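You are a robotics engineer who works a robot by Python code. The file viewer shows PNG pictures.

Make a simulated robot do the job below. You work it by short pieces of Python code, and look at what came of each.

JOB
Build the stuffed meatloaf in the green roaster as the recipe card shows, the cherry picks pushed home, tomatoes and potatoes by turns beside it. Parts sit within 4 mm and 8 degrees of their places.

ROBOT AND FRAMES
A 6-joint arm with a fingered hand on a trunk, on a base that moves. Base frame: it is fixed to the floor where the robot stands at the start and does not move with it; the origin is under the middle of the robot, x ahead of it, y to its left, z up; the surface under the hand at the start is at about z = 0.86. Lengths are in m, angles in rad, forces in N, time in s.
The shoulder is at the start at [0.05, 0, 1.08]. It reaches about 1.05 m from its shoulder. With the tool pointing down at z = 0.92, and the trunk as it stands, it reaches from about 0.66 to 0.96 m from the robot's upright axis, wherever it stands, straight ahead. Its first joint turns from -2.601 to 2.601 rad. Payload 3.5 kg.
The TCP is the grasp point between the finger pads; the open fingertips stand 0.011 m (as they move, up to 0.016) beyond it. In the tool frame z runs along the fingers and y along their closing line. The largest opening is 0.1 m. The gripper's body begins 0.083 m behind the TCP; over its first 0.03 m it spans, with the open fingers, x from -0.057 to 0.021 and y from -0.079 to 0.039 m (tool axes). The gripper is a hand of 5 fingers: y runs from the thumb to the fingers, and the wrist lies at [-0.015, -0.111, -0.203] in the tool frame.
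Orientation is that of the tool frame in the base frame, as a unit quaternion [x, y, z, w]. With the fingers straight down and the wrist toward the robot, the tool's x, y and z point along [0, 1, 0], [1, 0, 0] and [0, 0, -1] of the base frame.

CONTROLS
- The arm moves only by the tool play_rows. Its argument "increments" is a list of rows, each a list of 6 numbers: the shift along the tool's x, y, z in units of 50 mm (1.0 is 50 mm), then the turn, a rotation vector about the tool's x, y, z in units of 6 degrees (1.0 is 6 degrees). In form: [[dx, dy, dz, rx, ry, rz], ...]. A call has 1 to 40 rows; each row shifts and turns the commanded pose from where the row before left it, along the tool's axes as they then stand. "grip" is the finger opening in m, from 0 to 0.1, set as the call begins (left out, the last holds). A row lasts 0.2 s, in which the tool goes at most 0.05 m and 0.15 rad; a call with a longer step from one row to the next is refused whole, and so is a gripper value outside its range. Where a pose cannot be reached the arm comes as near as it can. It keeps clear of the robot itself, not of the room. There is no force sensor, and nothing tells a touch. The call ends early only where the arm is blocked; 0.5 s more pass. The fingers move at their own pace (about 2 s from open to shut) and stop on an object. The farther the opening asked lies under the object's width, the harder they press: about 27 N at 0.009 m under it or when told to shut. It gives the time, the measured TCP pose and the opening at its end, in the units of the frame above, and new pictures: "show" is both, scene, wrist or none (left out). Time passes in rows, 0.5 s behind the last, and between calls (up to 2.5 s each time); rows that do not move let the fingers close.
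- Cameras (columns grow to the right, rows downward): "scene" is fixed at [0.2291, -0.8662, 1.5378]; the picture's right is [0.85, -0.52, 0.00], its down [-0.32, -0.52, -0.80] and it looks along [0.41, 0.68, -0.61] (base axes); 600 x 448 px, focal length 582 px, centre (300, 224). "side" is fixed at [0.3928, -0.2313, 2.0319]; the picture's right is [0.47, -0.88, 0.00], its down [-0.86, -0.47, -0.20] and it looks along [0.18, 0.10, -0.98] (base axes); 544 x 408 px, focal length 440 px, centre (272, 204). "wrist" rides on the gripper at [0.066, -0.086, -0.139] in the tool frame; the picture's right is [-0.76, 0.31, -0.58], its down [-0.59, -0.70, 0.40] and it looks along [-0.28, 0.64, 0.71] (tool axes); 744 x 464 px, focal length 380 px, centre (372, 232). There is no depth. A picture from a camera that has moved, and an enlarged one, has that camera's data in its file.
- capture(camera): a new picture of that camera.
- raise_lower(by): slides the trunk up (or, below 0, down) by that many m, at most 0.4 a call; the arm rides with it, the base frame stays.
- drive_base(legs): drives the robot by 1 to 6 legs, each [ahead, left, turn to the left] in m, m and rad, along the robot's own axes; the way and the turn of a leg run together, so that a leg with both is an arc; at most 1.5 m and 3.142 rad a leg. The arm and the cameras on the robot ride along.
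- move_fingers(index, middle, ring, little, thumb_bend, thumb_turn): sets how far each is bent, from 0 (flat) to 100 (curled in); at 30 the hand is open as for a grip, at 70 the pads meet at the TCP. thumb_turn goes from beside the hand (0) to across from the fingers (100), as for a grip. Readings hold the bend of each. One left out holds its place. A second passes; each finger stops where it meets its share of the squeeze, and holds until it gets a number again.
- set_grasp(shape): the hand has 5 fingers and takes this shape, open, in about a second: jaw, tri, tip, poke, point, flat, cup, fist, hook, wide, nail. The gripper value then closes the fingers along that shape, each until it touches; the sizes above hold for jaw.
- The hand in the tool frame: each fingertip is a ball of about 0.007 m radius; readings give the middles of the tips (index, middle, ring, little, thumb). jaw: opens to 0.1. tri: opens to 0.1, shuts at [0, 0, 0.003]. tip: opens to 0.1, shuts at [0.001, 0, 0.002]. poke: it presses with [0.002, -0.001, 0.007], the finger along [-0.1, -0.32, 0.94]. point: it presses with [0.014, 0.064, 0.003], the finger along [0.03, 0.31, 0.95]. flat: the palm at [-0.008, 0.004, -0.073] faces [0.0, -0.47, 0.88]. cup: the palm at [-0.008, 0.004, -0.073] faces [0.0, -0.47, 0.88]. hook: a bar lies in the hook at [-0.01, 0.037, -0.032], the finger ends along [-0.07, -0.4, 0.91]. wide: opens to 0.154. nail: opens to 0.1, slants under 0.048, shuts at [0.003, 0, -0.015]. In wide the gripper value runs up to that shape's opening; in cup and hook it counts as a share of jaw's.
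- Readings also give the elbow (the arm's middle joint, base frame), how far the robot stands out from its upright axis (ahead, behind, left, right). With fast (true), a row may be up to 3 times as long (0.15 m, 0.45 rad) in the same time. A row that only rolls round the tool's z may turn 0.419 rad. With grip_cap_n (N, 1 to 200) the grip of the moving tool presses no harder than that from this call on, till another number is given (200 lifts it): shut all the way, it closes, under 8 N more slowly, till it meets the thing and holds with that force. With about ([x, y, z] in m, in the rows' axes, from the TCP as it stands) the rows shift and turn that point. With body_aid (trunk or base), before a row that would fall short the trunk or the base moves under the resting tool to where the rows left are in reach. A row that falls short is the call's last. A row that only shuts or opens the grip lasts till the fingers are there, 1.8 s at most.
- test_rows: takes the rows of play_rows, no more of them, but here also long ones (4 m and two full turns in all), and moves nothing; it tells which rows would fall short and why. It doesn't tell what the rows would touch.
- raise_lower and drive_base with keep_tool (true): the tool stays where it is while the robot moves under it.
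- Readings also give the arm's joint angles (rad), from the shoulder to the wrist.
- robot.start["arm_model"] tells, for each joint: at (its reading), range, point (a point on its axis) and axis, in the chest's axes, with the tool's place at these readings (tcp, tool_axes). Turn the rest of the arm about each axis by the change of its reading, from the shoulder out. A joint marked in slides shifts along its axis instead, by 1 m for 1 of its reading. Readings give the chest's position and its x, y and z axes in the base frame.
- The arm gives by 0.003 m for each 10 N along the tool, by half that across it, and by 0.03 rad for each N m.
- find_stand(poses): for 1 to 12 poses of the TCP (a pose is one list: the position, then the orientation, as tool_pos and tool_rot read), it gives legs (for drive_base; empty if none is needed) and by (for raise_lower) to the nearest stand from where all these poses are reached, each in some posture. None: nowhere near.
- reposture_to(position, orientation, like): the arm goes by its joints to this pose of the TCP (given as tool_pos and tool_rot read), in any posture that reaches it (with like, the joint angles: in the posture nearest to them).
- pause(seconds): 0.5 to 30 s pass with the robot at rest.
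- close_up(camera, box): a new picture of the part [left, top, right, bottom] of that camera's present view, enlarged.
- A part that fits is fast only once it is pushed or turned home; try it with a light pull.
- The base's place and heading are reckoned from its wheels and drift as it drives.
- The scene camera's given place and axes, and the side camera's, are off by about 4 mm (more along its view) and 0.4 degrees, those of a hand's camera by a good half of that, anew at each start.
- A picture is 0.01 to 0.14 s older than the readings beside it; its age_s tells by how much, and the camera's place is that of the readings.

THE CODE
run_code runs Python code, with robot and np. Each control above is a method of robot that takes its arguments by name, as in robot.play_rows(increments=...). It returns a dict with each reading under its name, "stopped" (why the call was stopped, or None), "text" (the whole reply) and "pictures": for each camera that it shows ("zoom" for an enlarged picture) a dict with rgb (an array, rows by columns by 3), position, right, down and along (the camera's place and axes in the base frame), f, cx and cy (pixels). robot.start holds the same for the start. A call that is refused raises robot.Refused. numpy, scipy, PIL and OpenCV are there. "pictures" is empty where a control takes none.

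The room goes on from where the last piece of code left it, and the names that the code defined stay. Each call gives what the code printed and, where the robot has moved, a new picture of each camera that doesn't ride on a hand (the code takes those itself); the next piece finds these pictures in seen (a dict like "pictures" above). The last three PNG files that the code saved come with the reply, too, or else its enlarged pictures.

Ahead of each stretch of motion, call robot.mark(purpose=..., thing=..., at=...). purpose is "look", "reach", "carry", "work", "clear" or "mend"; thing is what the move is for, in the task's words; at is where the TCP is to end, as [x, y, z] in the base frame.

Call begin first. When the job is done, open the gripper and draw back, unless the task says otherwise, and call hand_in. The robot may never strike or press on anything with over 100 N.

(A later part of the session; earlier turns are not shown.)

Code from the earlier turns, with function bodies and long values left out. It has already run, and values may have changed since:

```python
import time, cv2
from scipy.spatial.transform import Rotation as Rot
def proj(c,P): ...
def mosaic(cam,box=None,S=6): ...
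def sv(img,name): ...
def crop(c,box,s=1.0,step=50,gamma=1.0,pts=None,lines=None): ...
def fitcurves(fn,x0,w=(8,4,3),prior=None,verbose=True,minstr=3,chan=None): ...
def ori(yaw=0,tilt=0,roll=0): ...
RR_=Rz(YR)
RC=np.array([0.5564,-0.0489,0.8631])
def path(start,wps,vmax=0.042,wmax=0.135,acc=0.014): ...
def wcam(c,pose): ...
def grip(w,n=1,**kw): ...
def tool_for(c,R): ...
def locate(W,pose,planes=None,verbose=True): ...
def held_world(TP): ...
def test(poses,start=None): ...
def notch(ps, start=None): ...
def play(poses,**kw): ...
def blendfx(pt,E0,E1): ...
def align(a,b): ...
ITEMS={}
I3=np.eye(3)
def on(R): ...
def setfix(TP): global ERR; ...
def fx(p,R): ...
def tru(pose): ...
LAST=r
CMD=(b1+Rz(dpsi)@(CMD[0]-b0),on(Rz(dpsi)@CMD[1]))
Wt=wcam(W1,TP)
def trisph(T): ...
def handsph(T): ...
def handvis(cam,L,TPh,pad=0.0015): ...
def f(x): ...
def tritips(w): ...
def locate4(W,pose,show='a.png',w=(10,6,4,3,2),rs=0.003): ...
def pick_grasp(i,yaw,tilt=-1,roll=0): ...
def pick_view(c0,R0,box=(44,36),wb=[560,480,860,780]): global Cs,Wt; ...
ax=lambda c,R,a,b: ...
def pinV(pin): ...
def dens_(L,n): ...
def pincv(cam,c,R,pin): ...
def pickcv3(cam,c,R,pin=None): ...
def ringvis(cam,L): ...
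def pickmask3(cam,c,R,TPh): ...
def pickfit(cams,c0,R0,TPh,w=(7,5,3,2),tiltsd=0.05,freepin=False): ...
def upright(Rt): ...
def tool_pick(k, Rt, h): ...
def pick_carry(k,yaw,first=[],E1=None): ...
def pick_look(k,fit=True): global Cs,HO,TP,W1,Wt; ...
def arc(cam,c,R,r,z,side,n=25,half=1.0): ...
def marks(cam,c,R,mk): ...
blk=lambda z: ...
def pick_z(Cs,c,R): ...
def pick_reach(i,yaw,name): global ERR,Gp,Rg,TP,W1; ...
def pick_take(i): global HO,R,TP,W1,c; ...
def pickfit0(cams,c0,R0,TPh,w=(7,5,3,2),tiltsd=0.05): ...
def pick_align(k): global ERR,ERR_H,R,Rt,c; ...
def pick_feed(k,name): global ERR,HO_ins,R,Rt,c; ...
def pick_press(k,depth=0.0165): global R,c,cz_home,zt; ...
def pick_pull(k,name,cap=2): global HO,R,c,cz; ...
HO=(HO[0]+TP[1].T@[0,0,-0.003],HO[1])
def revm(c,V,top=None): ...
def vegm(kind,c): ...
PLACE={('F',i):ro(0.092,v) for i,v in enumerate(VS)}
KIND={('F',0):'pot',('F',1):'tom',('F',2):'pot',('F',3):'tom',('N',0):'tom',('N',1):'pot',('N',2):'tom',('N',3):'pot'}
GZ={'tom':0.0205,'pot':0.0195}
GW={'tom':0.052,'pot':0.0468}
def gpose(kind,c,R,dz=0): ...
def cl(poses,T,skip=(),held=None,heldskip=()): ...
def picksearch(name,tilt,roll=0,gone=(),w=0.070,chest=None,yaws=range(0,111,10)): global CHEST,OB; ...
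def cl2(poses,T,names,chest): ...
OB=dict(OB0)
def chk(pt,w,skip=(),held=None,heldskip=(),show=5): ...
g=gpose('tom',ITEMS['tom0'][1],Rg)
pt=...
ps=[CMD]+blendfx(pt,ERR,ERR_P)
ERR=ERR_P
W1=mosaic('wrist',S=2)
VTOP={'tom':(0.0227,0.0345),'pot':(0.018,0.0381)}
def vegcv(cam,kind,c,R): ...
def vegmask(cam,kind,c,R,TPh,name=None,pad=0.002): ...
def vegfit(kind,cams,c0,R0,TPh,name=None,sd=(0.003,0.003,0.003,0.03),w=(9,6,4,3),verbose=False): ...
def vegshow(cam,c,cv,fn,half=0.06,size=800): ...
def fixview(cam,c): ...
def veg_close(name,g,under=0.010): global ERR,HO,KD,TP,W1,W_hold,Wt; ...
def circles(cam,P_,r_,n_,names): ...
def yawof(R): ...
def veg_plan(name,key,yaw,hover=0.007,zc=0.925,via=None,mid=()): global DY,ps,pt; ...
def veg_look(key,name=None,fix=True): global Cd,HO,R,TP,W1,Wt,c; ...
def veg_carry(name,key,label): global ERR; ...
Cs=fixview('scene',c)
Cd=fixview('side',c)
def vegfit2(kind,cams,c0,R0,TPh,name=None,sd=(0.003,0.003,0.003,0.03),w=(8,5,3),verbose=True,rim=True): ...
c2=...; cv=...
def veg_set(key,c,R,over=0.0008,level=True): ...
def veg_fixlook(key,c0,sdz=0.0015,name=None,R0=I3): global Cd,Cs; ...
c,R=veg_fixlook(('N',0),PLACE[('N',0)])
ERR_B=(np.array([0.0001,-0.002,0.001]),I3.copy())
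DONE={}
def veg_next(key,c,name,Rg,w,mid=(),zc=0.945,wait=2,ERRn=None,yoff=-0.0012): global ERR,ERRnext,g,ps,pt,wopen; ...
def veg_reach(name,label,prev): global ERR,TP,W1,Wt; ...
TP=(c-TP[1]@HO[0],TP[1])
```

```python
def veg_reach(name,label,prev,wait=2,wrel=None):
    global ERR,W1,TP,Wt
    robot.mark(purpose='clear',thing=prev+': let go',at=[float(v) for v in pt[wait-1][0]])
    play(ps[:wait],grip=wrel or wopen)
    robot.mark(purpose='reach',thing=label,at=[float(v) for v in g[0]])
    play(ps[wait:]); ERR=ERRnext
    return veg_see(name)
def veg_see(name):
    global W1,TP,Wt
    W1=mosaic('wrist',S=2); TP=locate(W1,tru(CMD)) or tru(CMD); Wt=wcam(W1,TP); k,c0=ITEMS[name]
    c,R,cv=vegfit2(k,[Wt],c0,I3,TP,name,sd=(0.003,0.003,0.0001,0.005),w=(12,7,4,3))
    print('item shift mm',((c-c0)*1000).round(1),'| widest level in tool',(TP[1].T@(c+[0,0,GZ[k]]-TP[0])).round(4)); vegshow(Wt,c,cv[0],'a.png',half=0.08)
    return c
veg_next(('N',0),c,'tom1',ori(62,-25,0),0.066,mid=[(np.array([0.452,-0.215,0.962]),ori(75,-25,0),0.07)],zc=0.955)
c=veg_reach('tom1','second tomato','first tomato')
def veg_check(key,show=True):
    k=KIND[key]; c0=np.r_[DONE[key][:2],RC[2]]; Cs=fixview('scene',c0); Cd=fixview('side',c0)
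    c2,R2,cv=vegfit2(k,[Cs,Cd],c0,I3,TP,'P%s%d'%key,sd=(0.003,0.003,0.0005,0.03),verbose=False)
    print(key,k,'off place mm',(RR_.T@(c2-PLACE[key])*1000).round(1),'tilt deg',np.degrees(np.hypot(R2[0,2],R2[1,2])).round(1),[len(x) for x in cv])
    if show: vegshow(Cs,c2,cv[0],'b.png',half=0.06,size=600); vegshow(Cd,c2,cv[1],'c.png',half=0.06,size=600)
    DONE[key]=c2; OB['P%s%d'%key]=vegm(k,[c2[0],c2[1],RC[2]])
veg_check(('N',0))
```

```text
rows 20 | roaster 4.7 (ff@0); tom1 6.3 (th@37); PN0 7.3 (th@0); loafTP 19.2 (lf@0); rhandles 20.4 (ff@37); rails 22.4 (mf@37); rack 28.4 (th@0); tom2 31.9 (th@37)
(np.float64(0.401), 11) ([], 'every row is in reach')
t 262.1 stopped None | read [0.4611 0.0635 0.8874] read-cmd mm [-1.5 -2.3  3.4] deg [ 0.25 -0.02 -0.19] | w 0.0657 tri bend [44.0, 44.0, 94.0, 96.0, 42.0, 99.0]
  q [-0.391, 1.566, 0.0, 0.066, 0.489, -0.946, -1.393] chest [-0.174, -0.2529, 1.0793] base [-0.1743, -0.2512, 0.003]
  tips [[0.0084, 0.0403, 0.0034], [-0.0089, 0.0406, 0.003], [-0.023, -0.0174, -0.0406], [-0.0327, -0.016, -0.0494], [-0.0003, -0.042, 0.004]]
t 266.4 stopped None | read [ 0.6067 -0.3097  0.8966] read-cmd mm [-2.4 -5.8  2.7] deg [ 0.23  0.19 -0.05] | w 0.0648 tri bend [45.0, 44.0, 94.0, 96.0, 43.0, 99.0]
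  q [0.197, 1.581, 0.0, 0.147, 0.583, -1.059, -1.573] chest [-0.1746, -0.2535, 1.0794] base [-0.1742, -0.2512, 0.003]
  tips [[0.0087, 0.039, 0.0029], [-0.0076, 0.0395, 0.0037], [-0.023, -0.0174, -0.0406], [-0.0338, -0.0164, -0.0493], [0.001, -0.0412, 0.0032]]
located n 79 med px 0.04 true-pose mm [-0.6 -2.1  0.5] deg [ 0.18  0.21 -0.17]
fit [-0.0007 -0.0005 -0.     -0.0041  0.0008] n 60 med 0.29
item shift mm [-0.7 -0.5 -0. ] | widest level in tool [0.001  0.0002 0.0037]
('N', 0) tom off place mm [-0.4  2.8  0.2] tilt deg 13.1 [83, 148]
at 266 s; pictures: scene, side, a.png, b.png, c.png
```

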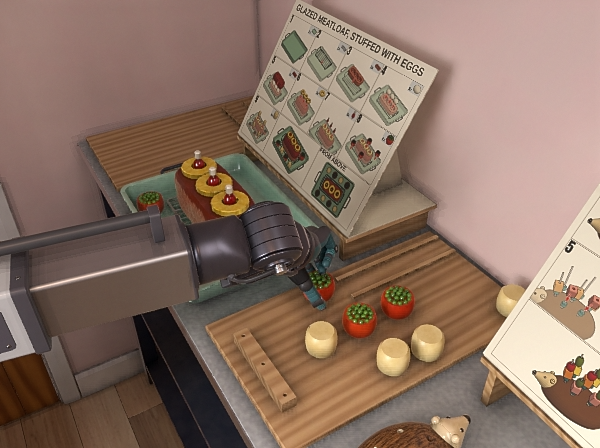

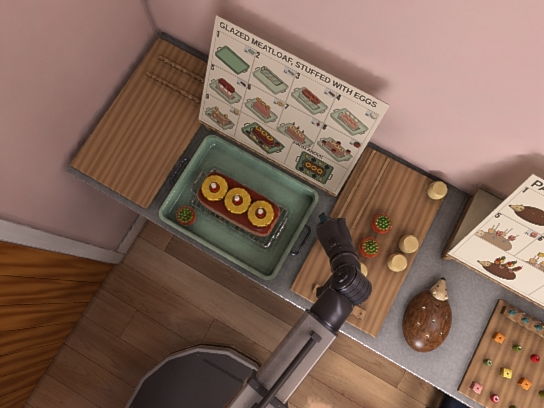

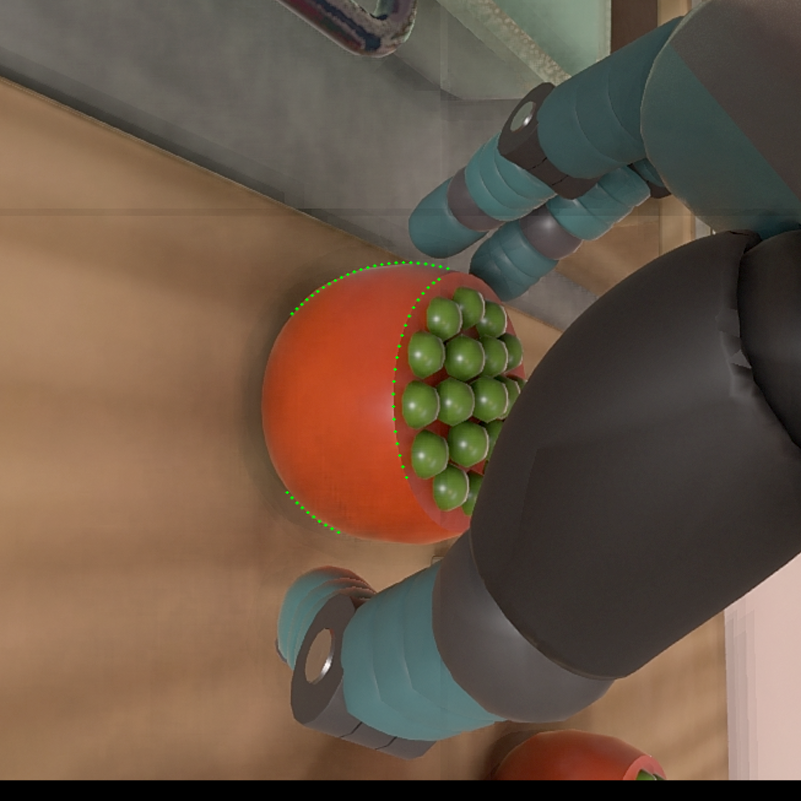

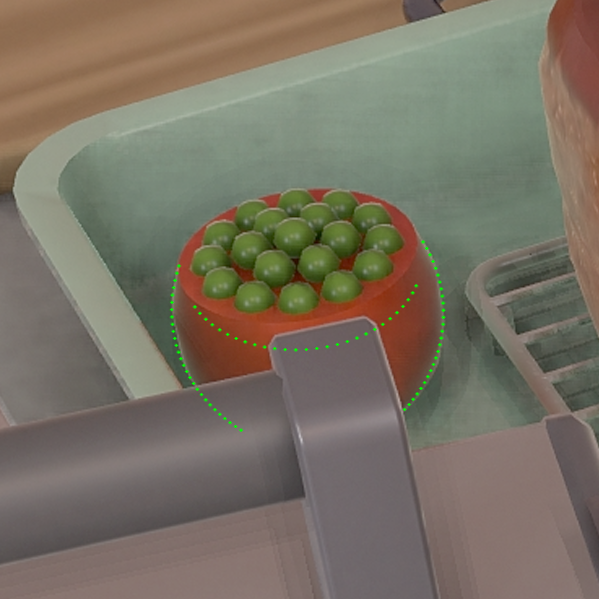

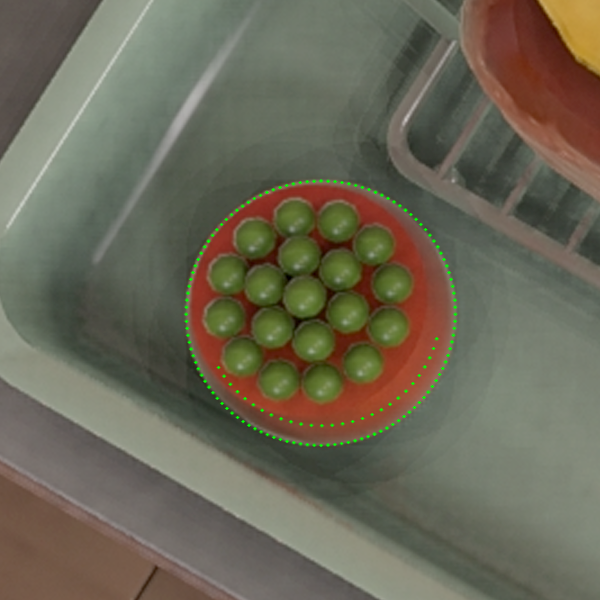

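```python
def veg_check(key,show=True,use=('side',)):
    k=KIND[key]; c0=np.r_[DONE[key][:2],RC[2]]; CM={n:fixview(n,c0) for n in('scene','side')}
    c2,R2,cv=vegfit2(k,[CM[n] for n in use],c0,I3,TP,'P%s%d'%key,sd=(0.003,0.003,0.0001,0.004),verbose=False,w=(12,8,5,3))
    print(key,k,'off place mm',(RR_.T@(c2-PLACE[key])*1000).round(1),'tilt deg',np.degrees(np.hypot(R2[0,2],R2[1,2])).round(1),[len(x) for x in cv])
    if show:
        for n,fn in(('scene','b.png'),('side','c.png')): vegshow(CM[n],c2,np.concatenate(vegcv(CM[n],k,c2,I3))[::2],fn,half=0.05,size=600)
    DONE[key]=c2; OB['P%s%d'%key]=vegm(k,[c2[0],c2[1],RC[2]])
DONE[('N',0)]=PLACE[('N',0)]; veg_check(('N',0))
```

```text
('N', 0) tom off place mm [-0.5 -1.5  0. ] tilt deg 1.3 [147]
at 266 s; pictures: b.png, c.png
```

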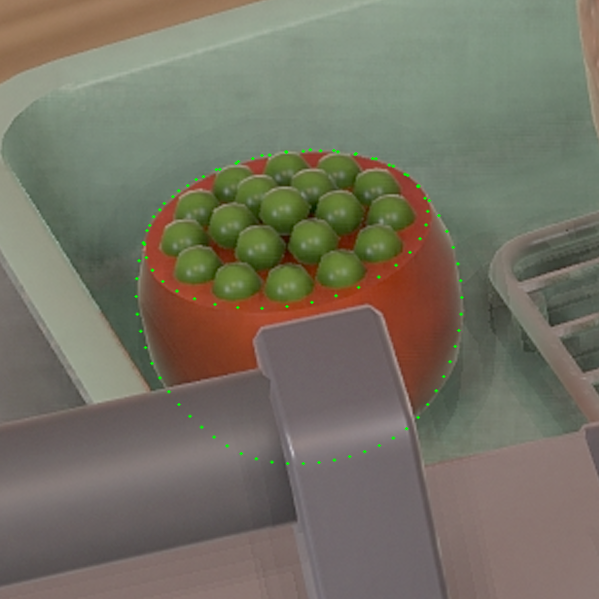

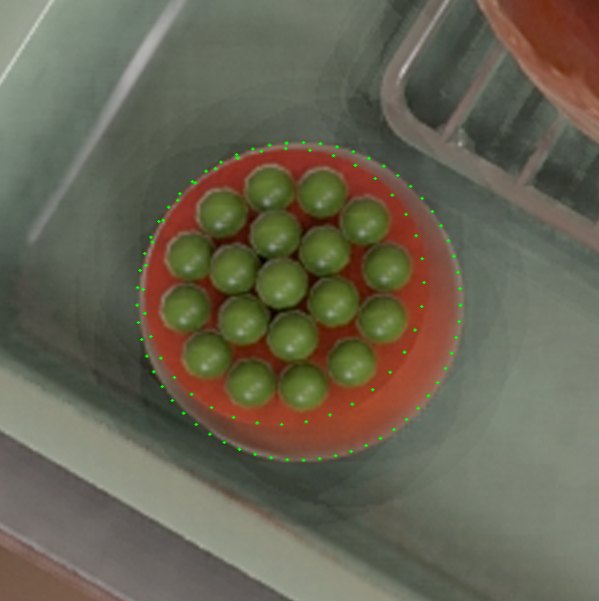

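```python
def veg_close(name,g,under=0.010,cap=8):
    global W1,TP,Wt,HO,ERR,W_hold,KD
    KD,c0=ITEMS[name]; setfix(TP); a=fx(*g); a=(np.array([a[0][0],a[0][1],CMD[0][2] if abs(a[0][2]-CMD[0][2])<0.0012 else a[0][2]]),CMD[1])
    play([a]*3,grip=GW[KD]-under,grip_cap_n=cap)
    W1=mosaic('wrist',S=2); TP=locate(W1,tru(CMD)) or tru(CMD); Wt=wcam(W1,TP); W_hold=W1
    c,R,cv=vegfit2(KD,[Wt],c0,I3,TP,name,sd=(0.003,0.003,0.0001,0.005),w=(10,6,4,3))
    HO=(TP[1].T@(c-TP[0]),on(TP[1].T@R)); T=np.array(LAST['fingertips'])
    print('shift mm',((c-c0)*1000).round(1),'axis',R[:,2].round(3),'| widest level in tool',(TP[1].T@(c+[0,0,GZ[KD]]-TP[0])).round(4),'tips mid',((T[0]+T[1])/4+T[4]/2).round(4))
    vegshow(Wt,c,cv[0],'a.png'); return c
g=(g[0]+(c-ITEMS['tom1'][1]),g[1])
c=veg_close('tom1',g,under=0.008); T_hold=np.array(LAST['fingertips'])
ERR_R=(np.array([0.002,-0.001,0.0015]),I3.copy())
veg_plan('tom1',('N',2),85,zc=0.927,mid=[((0.462,-0.225,0.927),0.8,0.06)])
for p,R in pt: print((p+R@HO[0]).round(3),end=' ')
```

```text
t 267.5 stopped None | read [ 0.6058 -0.3072  0.8976] read-cmd mm [-3.2 -4.9  3.7] deg [ 0.23  0.19 -0.05] | w 0.0473 tri bend [53.0, 53.0, 96.0, 98.0, 50.0, 100.0]
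  q [0.194, 1.581, 0.0, 0.147, 0.579, -1.058, -1.569] chest [-0.1746, -0.2534, 1.0794] base [-0.1743, -0.2512, 0.003]
  tips [[0.0079, 0.0278, 0.0039], [-0.0092, 0.0288, 0.0033], [-0.0227, -0.018, -0.045], [-0.0325, -0.0172, -0.0527], [-0.0001, -0.0328, 0.0029]]
located n 80 med px 0.05 true-pose mm [-0.2  1.1  0.1] deg [-0.01  0.03  0.  ]
fit [-0.      0.0001 -0.     -0.0028 -0.0004] n 54 med 0.24
shift mm [-0.   0.1 -0. ] axis [-0.     0.003  1.   ] | widest level in tool [-0.0006 -0.0012  0.0045] tips mid [-0.0004 -0.0023  0.0032]
rows 16 | H:roaster 6.9 (held@29); H:rack 9.2 (held@29); roaster 13.4 (th@29); loafTP 15.3 (lf@29); H:loafB 17.1 (held@26); H:loafTP 17.5 (held@23); rack 21.3 (mf@29); H:rhandles 25.9 (held@10)
(np.float64(0.427), 10) ([], 'every row is in reach')
[ 0.61  -0.308  0.877] [ 0.61  -0.308  0.893] [ 0.607 -0.306  0.914] [ 0.592 -0.297  0.926] [ 0.572 -0.286  0.927] [ 0.543 -0.27   0.927] [ 0.51  -0.252  0.927] [ 0.483 -0.228  0.927] [ 0.466 -0.196  0.927] [ 0.463 -0.16   0.927] [ 0.463 -0.127  0.927] [ 0.463 -0.103  0.926] [ 0.464 -0.087  0.912] [ 0.464 -0.084  0.892] [ 0.464 -0.084  0.876] [ 0.464 -0.084  0.87 ]
at 267 s; pictures: scene, side, a.png
```

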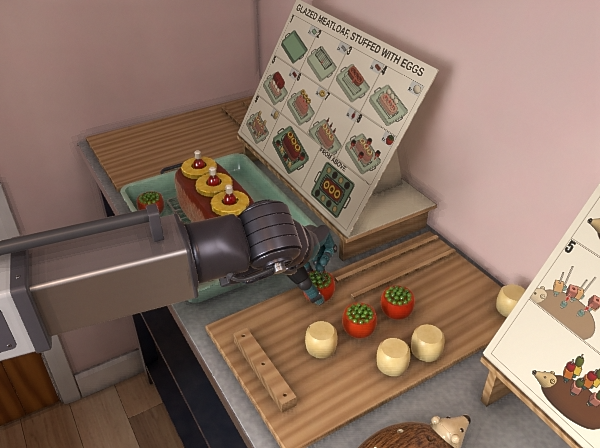

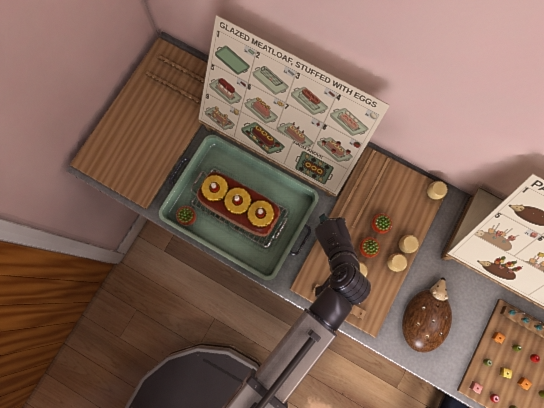

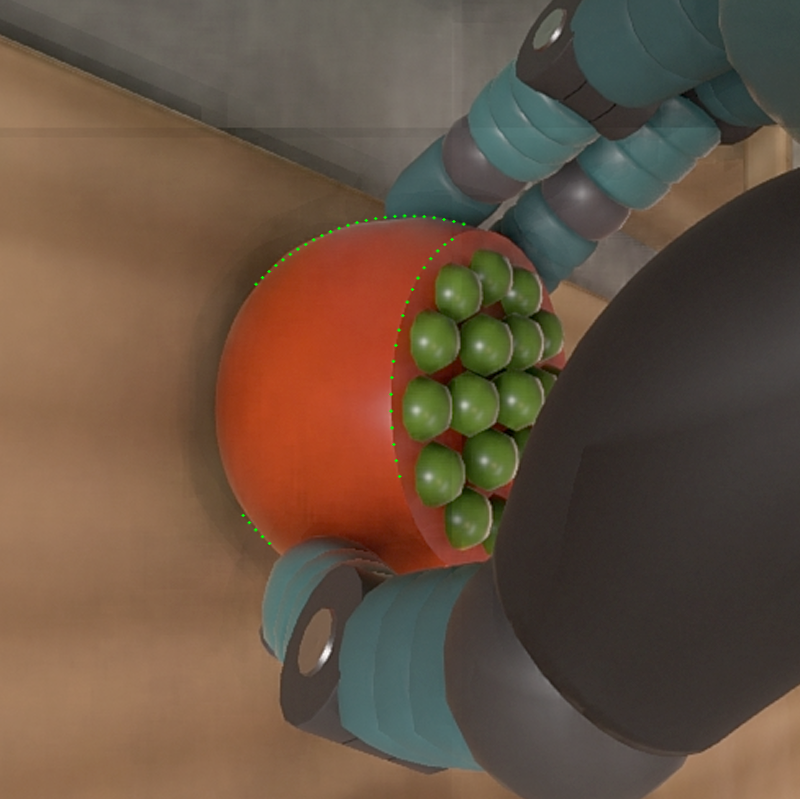

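```python
def veg_carry(name,key,label,fixed=True):
    global ERR,W1,TP,Wt,HO,c,R
    robot.mark(purpose='carry',thing=label,at=[float(v) for v in tool_for(PLACE[key],pt[-1][1]@HO[1])[0]])
    play(ps); ERR=ERR_R; ITEMS.pop(name,None); OB.pop(name,None)
    veg_measure(key,fixed)
def veg_measure(key,fixed=True):
    global W1,TP,Wt,HO,c,R,T_hold,cw,Rw,LOC
    W1=mosaic('wrist',S=2); LOC=locate(W1,tru(CMD)); TP=LOC or tru(CMD); Wt=wcam(W1,TP)
    T=np.array(LAST['fingertips']); dy=((T-T_hold)[[0,1,4],1]@[0.25,0.25,0.5]); T_hold=T; HO=(HO[0]+[0,dy,0],HO[1]); c0,R0=held_world(TP)
    cw,Rw,cv=vegfit2(KD,[Wt],c0,R0,TP,sd=(0.0007,0.0007,0.0007,0.03),w=(7,5,3))
    print('tips moved',round(dy*1000,1),'slip mm',((cw-c0)*1000).round(1),'axis',Rw[:,2].round(3),'| wrist: off place mm',((cw-PLACE[key])*1000).round(1))
    HO=(TP[1].T@(cw-TP[0]),on(TP[1].T@Rw)); vegshow(Wt,cw,cv[0],'a.png',half=0.075); c,R=cw,Rw
    if fixed: c,R=veg_fixlook(key,cw,R0=Rw)
veg_carry('tom1',('N',2),'second tomato: to the third place of the near row')
```

```text
t 271.0 stopped None | read [ 0.458  -0.0862  0.8967] read-cmd mm [-1.3 -4.7  3.7] deg [ 0.01  0.09 -0.04] | w 0.0421 tri bend [54.0, 54.0, 95.0, 97.0, 50.0, 100.0]
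  q [-0.119, 1.585, 0.0, 0.026, 0.62, -1.115, -1.646] chest [-0.1748, -0.253, 1.0794] base [-0.1743, -0.2512, 0.003]
  tips [[0.0081, 0.0256, 0.0043], [-0.0095, 0.0283, 0.0032], [-0.0232, -0.0184, -0.0435], [-0.0334, -0.0163, -0.0507], [-0.0003, -0.0355, 0.0024]]
too few 0
fit [-0.0001  0.0003 -0.      0.0773  0.0084] n 30 med 0.29
tips moved -2.0 slip mm [-0.1  0.3 -0. ] axis [ 0.007 -0.075  0.997] | wrist: off place mm [-0.2 -1.7  7. ]
fit [ 0.0009  0.0003 -0.0023 -0.0075 -0.0259] n 71 med 0.56
fixed cams: off place [ 0.6 -1.4  4.7] [-0.019 -0.067  0.998] [50, 30]
at 271 s; pictures: scene, side, a.png, b.png, c.png
```

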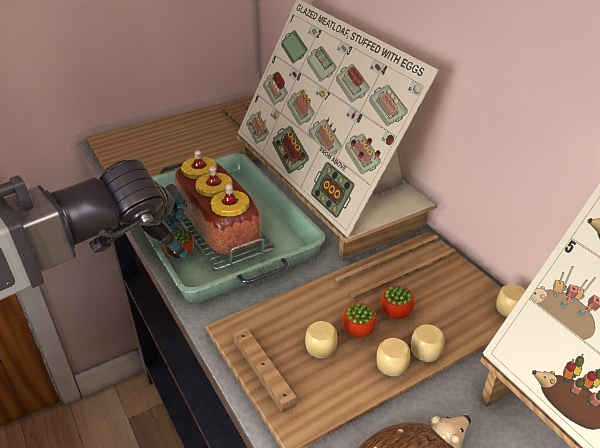

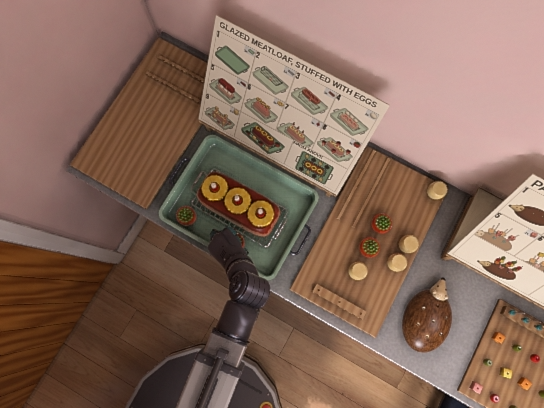

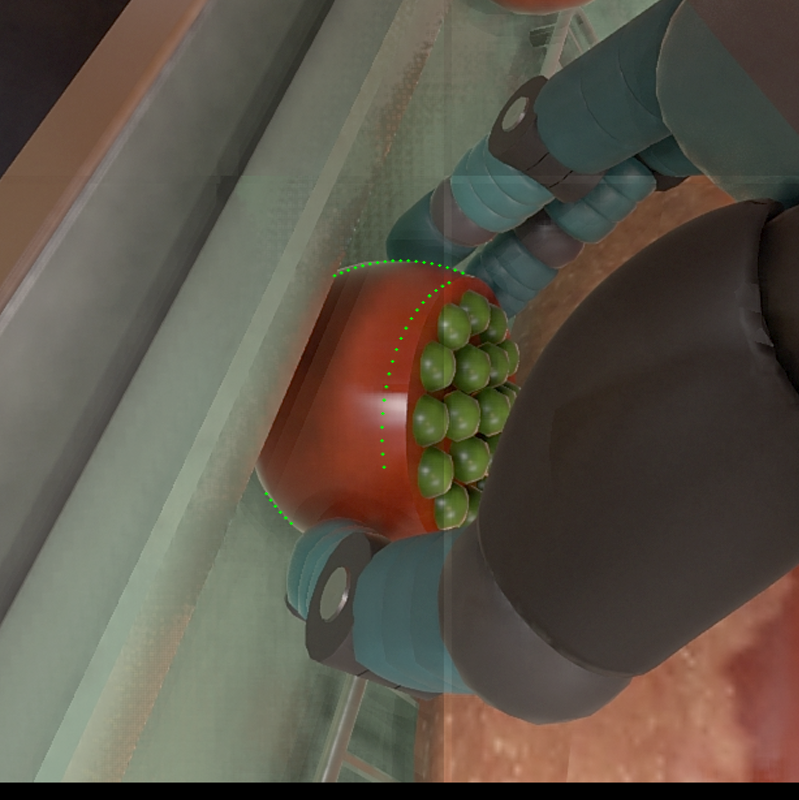

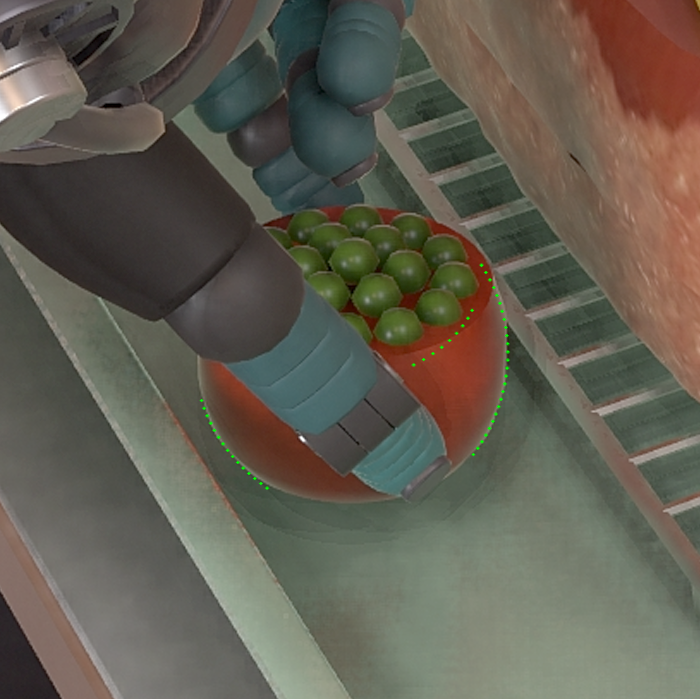

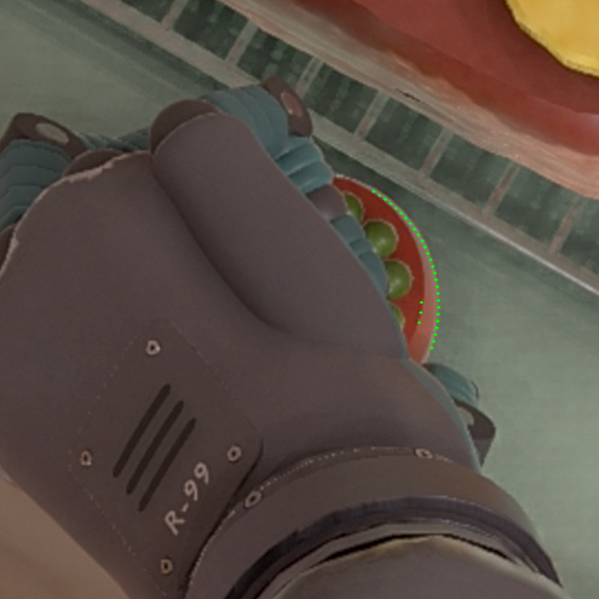

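```python
def edgescore(cam,L,m):
    uv=proj(cam,L); t=np.gradient(uv,axis=0); t/=np.linalg.norm(t,axis=1,keepdims=True)+1e-12; nn=np.c_[-t[:,1],t[:,0]]
    if m.sum()==0: return np.zeros(0)
    g=lambda P:cv2.remap(cam['blur'],(P[:,0:1]-0.5).astype('float32'),(P[:,1:2]-0.5).astype('float32'),cv2.INTER_LINEAR)[:,0]
    a,b=g(uv+1.5*nn),g(uv-1.5*nn); ok=m.copy()
    if KD=='tom': ok&=(a[:,0]>1.25*a[:,1])&(b[:,0]>1.25*b[:,1])
    d=np.minimum(np.linalg.norm(a-b,axis=1)/(np.linalg.norm(a+b,axis=1)/2+10),0.15); return (d*ok)[m]
def tiltsearch(cams,c,R,TPh,name=None):
    ctr=c+R[:,2]*GZ[KD]; best=[]
    for cam in cams: cam['blur']=cv2.GaussianBlur(cam['rgb'].astype('float32'),(0,0),0.8)
    MS=[vegmask(cam,KD,ctr-[0,0,GZ[KD]],I3,TPh,name)[1] for cam in cams]; r,h=VTOP[KD]; t=np.linspace(0,2*np.pi,73); E=np.c_[r*np.cos(t),r*np.sin(t),h-GZ[KD]+0*t]
    for a in np.arange(-0.3,0.301,0.02):
        for b in np.arange(-0.3,0.301,0.02):
            R_=Rot.from_rotvec([a,b,0]).as_matrix(); s=np.concatenate([edgescore(cam,ctr+E@R_.T,m) for cam,m in zip(cams,MS)]); best.append((s.mean(),a,b))
    best.sort(reverse=True); print('tilt search',np.round(best[:3],3).tolist()); R_=Rot.from_rotvec([best[0][1],best[0][2],0]).as_matrix(); return ctr-R_[:,2]*GZ[KD],R_
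def vegfit3(kind,cams,c0,R0,TPh,name=None,sd=(0.002,0.002,0.002,0.03),verbose=True):
    ctr=c0+R0[:,2]*GZ[kind]
    def P(x): R=on(Rot.from_rotvec([x[3],x[4],0]).as_matrix()@R0); return ctr+x[:3]-R[:,2]*GZ[kind],R
    MS=[vegmask(cam,kind,c0,R0,TPh,name) for cam in cams]
    def f(x):
        c,R=P(x); return [(cam,L,m) for cam,ms in zip(cams,MS) for L,m in zip(vegcv(cam,kind,c,R),ms)]
    x=fitcurves(f,np.zeros(5),w=(3.5,2.5,2),prior=lambda x:x/np.array(list(sd)+[sd[3]]),minstr=1.2,verbose=verbose); c,R=P(x)
    return c,R,[np.concatenate([L[m] for L,m in zip(vegcv(cam,kind,c,R),ms)]) for cam,ms in zip(cams,MS)]
c1,R1=tiltsearch([Wt],cw,Rw,TP); cw,Rw,cv=vegfit3(KD,[Wt],c1,R1,TP,sd=(0.001,0.001,0.001,0.05)); print('wrist',((cw-PLACE[('N',2)])*1000).round(1),Rw[:,2].round(3)); vegshow(Wt,cw,cv[0],'a.png',half=0.05)
c1,R1=tiltsearch([Cs,Cd],c,R,TP); c,R,cv=vegfit3(KD,[Cs,Cd],c1,R1,TP); print('fixed',((c-PLACE[('N',2)])*1000).round(1),R[:,2].round(3))
vegshow(Cs,c,np.concatenate(vegcv(Cs,KD,c,R))[::2],'b.png',half=0.04,size=700); vegshow(Cd,c,np.concatenate(vegcv(Cd,KD,c,R))[::2],'c.png',half=0.04,size=600)
```

```text
tilt search [[0.134, -0.02, 0.1], [0.123, 0.02, 0.14], [0.122, 0.04, 0.14]]
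fit [ 0.0007  0.001  -0.002  -0.0006  0.0484] n 42 med 0.34
wrist [-2.4 -2.6  5.1] [0.148 0.021 0.989]
tilt search [[0.139, -0.04, 0.18], [0.139, -0.02, 0.16], [0.137, -0.02, 0.14]]
fit [ 0.0001  0.0001  0.      0.0144 -0.0156] n 72 med 0.41
fixed [-3.  -3.3  4.9] [0.164 0.026 0.986]
at 271 s; pictures: a.png, b.png, c.png
```

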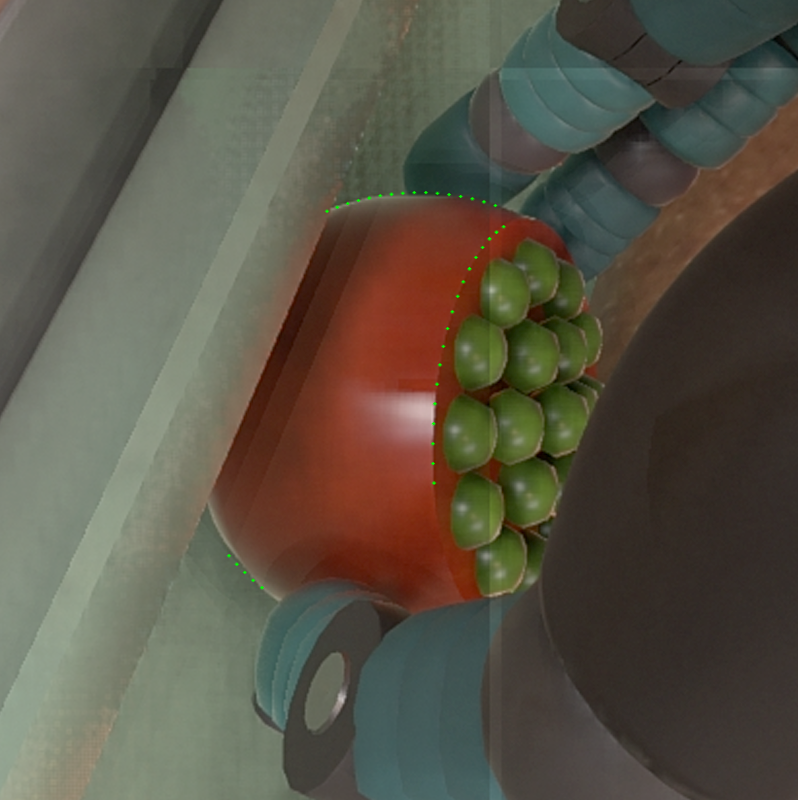

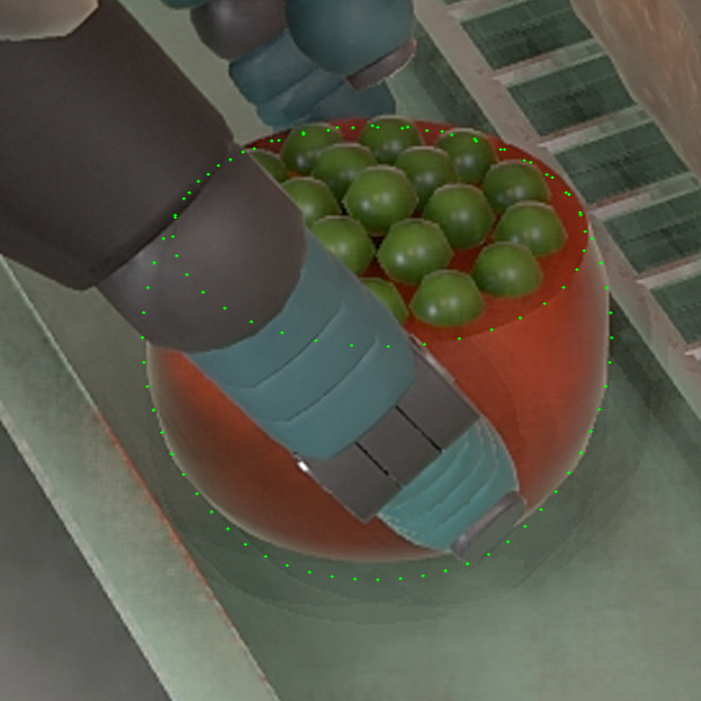

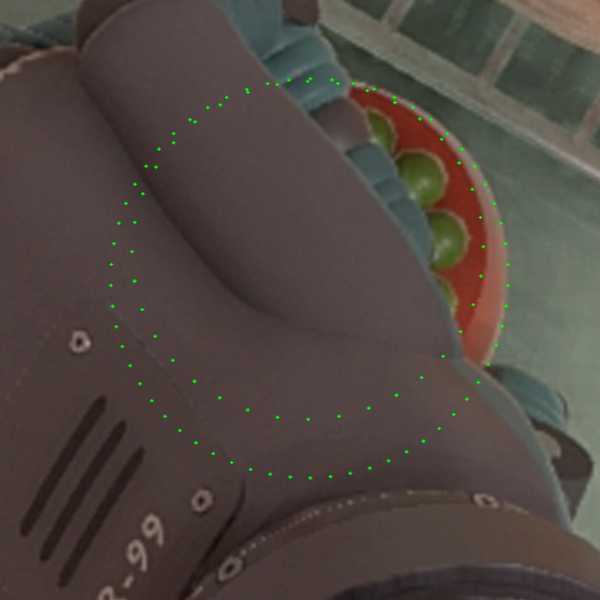

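```python
p0,R0=CMD
play([(p0+np.array(d)/1000,R0) for d in((2.4,2.6,-1.0),(2.8,3.0,-2.8),(1.1,2.75,-4.3),(-0.6,2.5,-5.6))])
def veg_measure2(key,c0,R0,fixed=True):
    global W1,TP,Wt,HO,c,R,cw,Rw,LOC,Cs,Cd
    W1=mosaic('wrist',S=2); LOC=locate(W1,tru(CMD)); TP=LOC or tru(CMD); Wt=wcam(W1,TP)
    cw,Rw,cv=vegfit2(KD,[Wt],c0,R0,TP,sd=(0.001,0.001,0.001,0.002),w=(7,5,3),rim=False,verbose=False)
    for it in range(2):
        c1,R1=tiltsearch([Wt],cw,Rw,TP); cw,Rw,cv=vegfit3(KD,[Wt],c1,R1,TP,sd=(0.001,0.001,0.001,0.05),verbose=False)
    print('wrist: off',((cw-PLACE[key])*1000).round(1),'axis',Rw[:,2].round(3),'ctr slip',((cw+Rw[:,2]*GZ[KD]-c0-R0[:,2]*GZ[KD])*1000).round(1)); vegshow(Wt,cw,cv[0],'a.png',half=0.06,size=700); c,R=cw,Rw
    Cs=fixview('scene',c); Cd=fixview('side',c)
    if fixed:
        c,R,cv=vegfit2(KD,[Cs,Cd],cw,Rw,TP,sd=(0.003,0.003,0.0015,0.002),rim=False,verbose=False)
        c,R,cv=vegfit3(KD,[Cs,Cd],c,R,TP,verbose=False); print('fixed: off',((c-PLACE[key])*1000).round(1),'axis',R[:,2].round(3),[len(x) for x in cv])
    vegshow(Cs,c,np.concatenate(vegcv(Cs,KD,c,R))[::2],'b.png',half=0.055,size=700); vegshow(Cd,c,np.concatenate(vegcv(Cd,KD,c,R))[::2],'c.png',half=0.055,size=600)
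veg_measure2(('N',2),PLACE[('N',2)],I3)
```

```text
t 272.1 stopped None | read [ 0.4576 -0.0824  0.8892] read-cmd mm [-1.1 -3.4  1.8] deg [ 0.01  0.09 -0.04] | w 0.0421 tri bend [54.0, 54.0, 95.0, 97.0, 50.0, 100.0]
  q [-0.126, 1.574, 0.0, 0.026, 0.62, -1.101, -1.648] chest [-0.1749, -0.253, 1.0794] base [-0.1743, -0.2512, 0.003]
  tips [[0.0081, 0.0256, 0.0043], [-0.0095, 0.0283, 0.0032], [-0.0232, -0.0184, -0.0435], [-0.0334, -0.0163, -0.0507], [-0.0003, -0.0355, 0.0024]]
too few 0
tilt search [[0.141, -0.02, 0.02], [0.128, -0.04, 0.02], [0.117, 0.0, 0.02]]
tilt search [[0.141, -0.02, 0.02], [0.128, -0.04, 0.02], [0.115, 0.0, 0.02]]
wrist: off [-0.3 -0.6  1. ] axis [0.017 0.02  1.   ] ctr slip [ 0.1 -0.2  1. ]
fixed: off [-1.5  0.2 -0. ] axis [0.058 0.016 0.998] [49, 32]
at 272 s; pictures: scene, side, a.png, b.png, c.png
```

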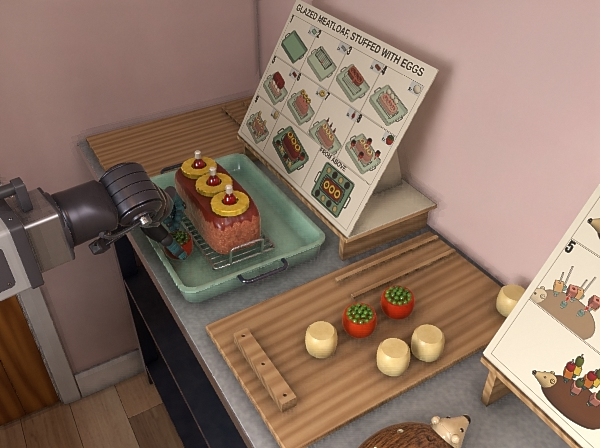

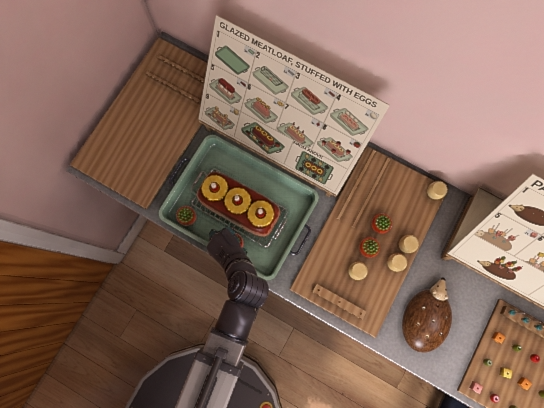

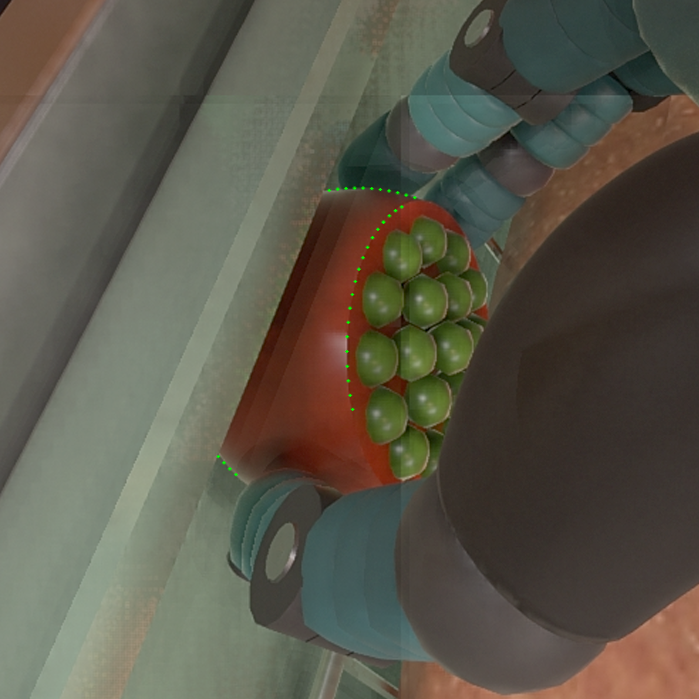

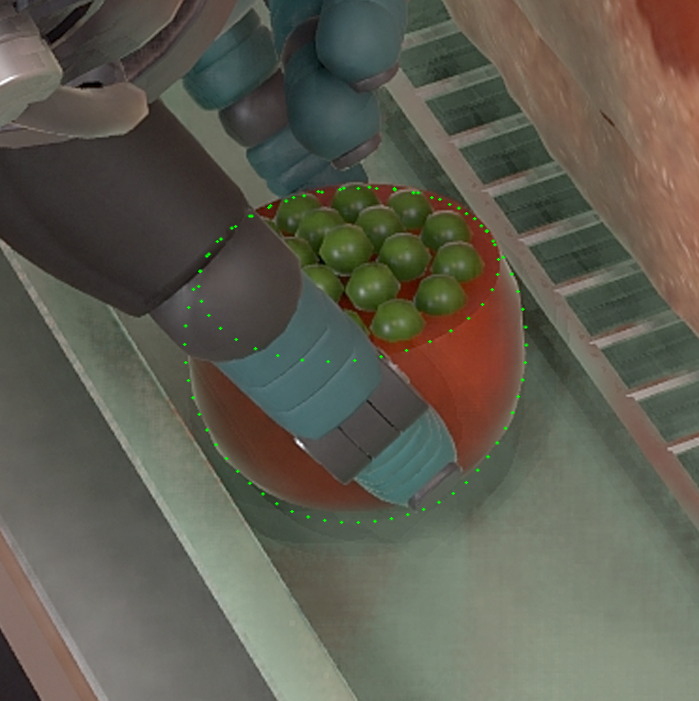

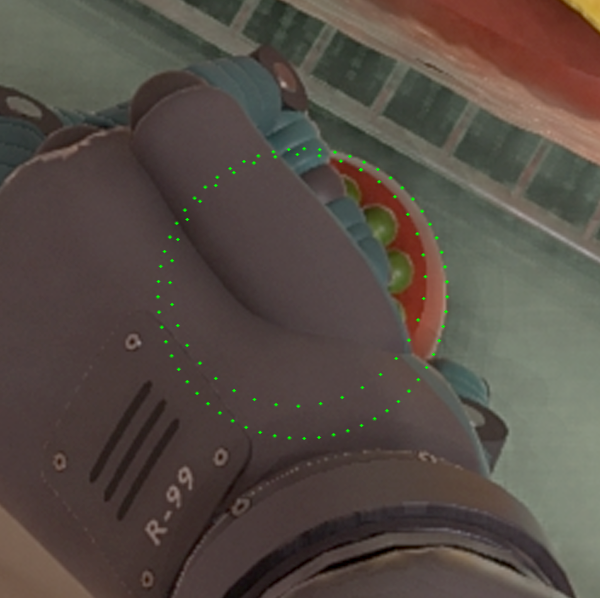

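```python
def veg_next(key,c,name,Rg,w,mid=(),zc=0.945,wait=1,ERRn=None,yoff=-0.0018,shift=1.0,dzg=-0.0008,lift=None):
    global pt,ps,g,ERR,wopen,ERRnext
    OB['P%s%d'%key]=vegm(KIND[key],[c[0],c[1],RC[2]]); DONE[key]=c
    T=np.array(LAST['fingertips']); ym=((T[0,1]+T[1,1])/4+T[4,1]/2+0.0008)*shift
    p0,R0=TP; p1=p0+R0[:,1]*ym; wopen=w; ERRnext=ERRn or ERR_B
    k,c1=ITEMS[name]; g=gpose(k,c1,Rg,dzg); g=(g[0]-Rg[:,1]*yoff,Rg)
    W=[(p1+[0,0,0.008],R0,0.006,0.02),(np.array([p1[0],p1[1],zc])+(0 if lift is None else np.array(lift)),R0,0.025,0.028)]+list(mid)+[(np.array([g[0][0],g[0][1],max(zc,g[0][2]+0.05)]),Rg,0.028),(g[0],Rg,0,0.02)]
    pt=[(p0,R0)]*wait+path((p0,R0),W,acc=0.012)
    chk(pt[wait-1:],w,skip=('boardR','counter'),show=8)
    E0=(TP[0]-CMD[0],on(TP[1]@CMD[1].T)); ps=blendfx(pt,E0,ERRnext); print(notch(ps),test(ps))
ctr=(c+R[:,2]*GZ['tom']); ctw=cw+Rw[:,2]*GZ['tom']; TP=(TP[0]+(ctr-ctw),TP[1]); print(TP[0]-CMD[0])
ERR_B=(np.array([-0.0004,-0.003,0.0014]),I3.copy())
c=np.r_[(c[:2]+ctr[:2])/2,RC[2]]
veg_next(('N',2),c,'tom2',ori(57,-12,0),0.068,mid=[(np.array([0.462,-0.225,0.962]),ori(76,-22,0),0.06)],zc=0.955)
for p,R_ in pt: print(p.round(3),end=' ')
```

```text
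[ 0.0016022  -0.00032496  0.00050242]
rows 19 | PN2 5.8 (th@0); tom2 6.7 (th@35); roaster 10.3 (th@0); loafTP 15.7 (lf@0); tom3 19.2 (mf@35); rails 19.5 (ff@35); rack 19.7 (mf@0); pot1 20.0 (th@35)
(np.float64(0.197), 14) ([], 'every row is in reach')
[ 0.46  -0.079  0.888] [ 0.46  -0.082  0.894] [ 0.46  -0.083  0.911] [ 0.46  -0.083  0.935] [ 0.46  -0.094  0.953] [ 0.46  -0.115  0.957] [ 0.461 -0.145  0.958] [ 0.463 -0.185  0.96 ] [ 0.473 -0.223  0.961] [ 0.493 -0.258  0.961] [ 0.52  -0.288  0.959] [ 0.547 -0.317  0.958] [ 0.574 -0.346  0.957] [ 0.596 -0.37   0.956] [ 0.612 -0.388  0.954] [ 0.621 -0.398  0.937] [ 0.622 -0.399  0.918] [ 0.622 -0.399  0.901] [ 0.622 -0.399  0.894]
at 272 s; pictures: scene, side
```

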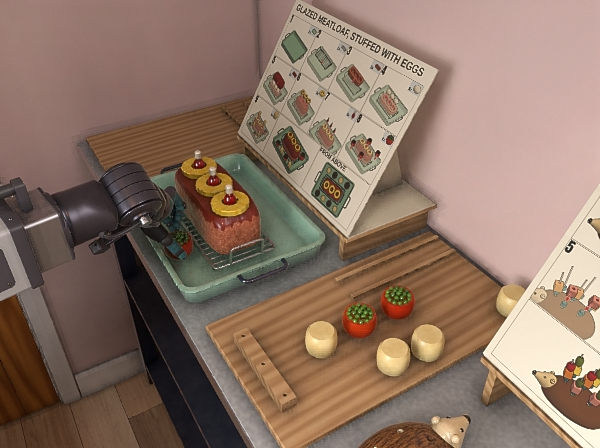

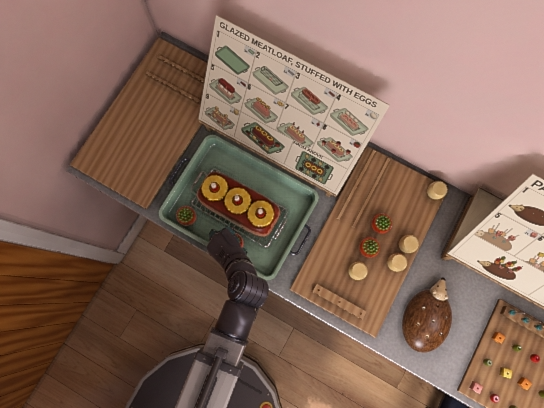

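```python
def veg_reach(name,label,prev,wrel=None):
    global ERR
    robot.mark(purpose='clear',thing=prev+': let go',at=[float(v) for v in pt[0][0]])
    grip(wrel or wopen)
    robot.mark(purpose='reach',thing=label,at=[float(v) for v in g[0]])
    play(ps[1:]); ERR=ERRnext
    return veg_see(name)
c=veg_reach('tom2','third tomato','second tomato'); veg_check(('N',2))
```

```text
t 273.7 stopped None | read [ 0.4576 -0.0824  0.8892] read-cmd mm [-1.1 -3.4  1.8] deg [ 0.01  0.09 -0.04] | w 0.0682 tri bend [43.0, 43.0, 94.0, 96.0, 42.0, 99.0]
  q [-0.126, 1.574, 0.0, 0.026, 0.62, -1.103, -1.648] chest [-0.1748, -0.253, 1.0794] base [-0.1743, -0.2512, 0.003]
  tips [[0.0091, 0.0414, 0.0035], [-0.0088, 0.0406, 0.0043], [-0.0225, -0.0168, -0.0411], [-0.0324, -0.0156, -0.0495], [-0.0013, -0.044, 0.0035]]
t 278.2 stopped None | read [ 0.6203 -0.4001  0.8953] read-cmd mm [-2.3 -4.3  2.4] deg [ 0.19 -0.02  0.08] | w 0.068 tri bend [43.0, 43.0, 94.0, 96.0, 42.0, 99.0]
  q [0.333, 1.595, 0.0, 0.218, 0.609, -1.279, -1.478] chest [-0.1745, -0.2537, 1.0794] base [-0.1742, -0.2512, 0.003]
  tips [[0.0091, 0.0414, 0.0035], [-0.0088, 0.0406, 0.0043], [-0.0225, -0.0168, -0.0411], [-0.0324, -0.0156, -0.0495], [-0.0013, -0.044, 0.0035]]
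located n 12 med px 0.07 true-pose mm [-0.6  0.1 -0.1] deg [0.25 0.11 0.11]
fit [-0.0004 -0.0004  0.     -0.0029  0.0047] n 67 med 0.33
item shift mm [-0.4 -0.4  0. ] | widest level in tool [-0.0006 -0.0021  0.0027]
('N', 2) tom off place mm [0.1 0.9 0. ] tilt deg 1.6 [148]
at 278 s; pictures: scene, side, a.png, b.png, c.png
```

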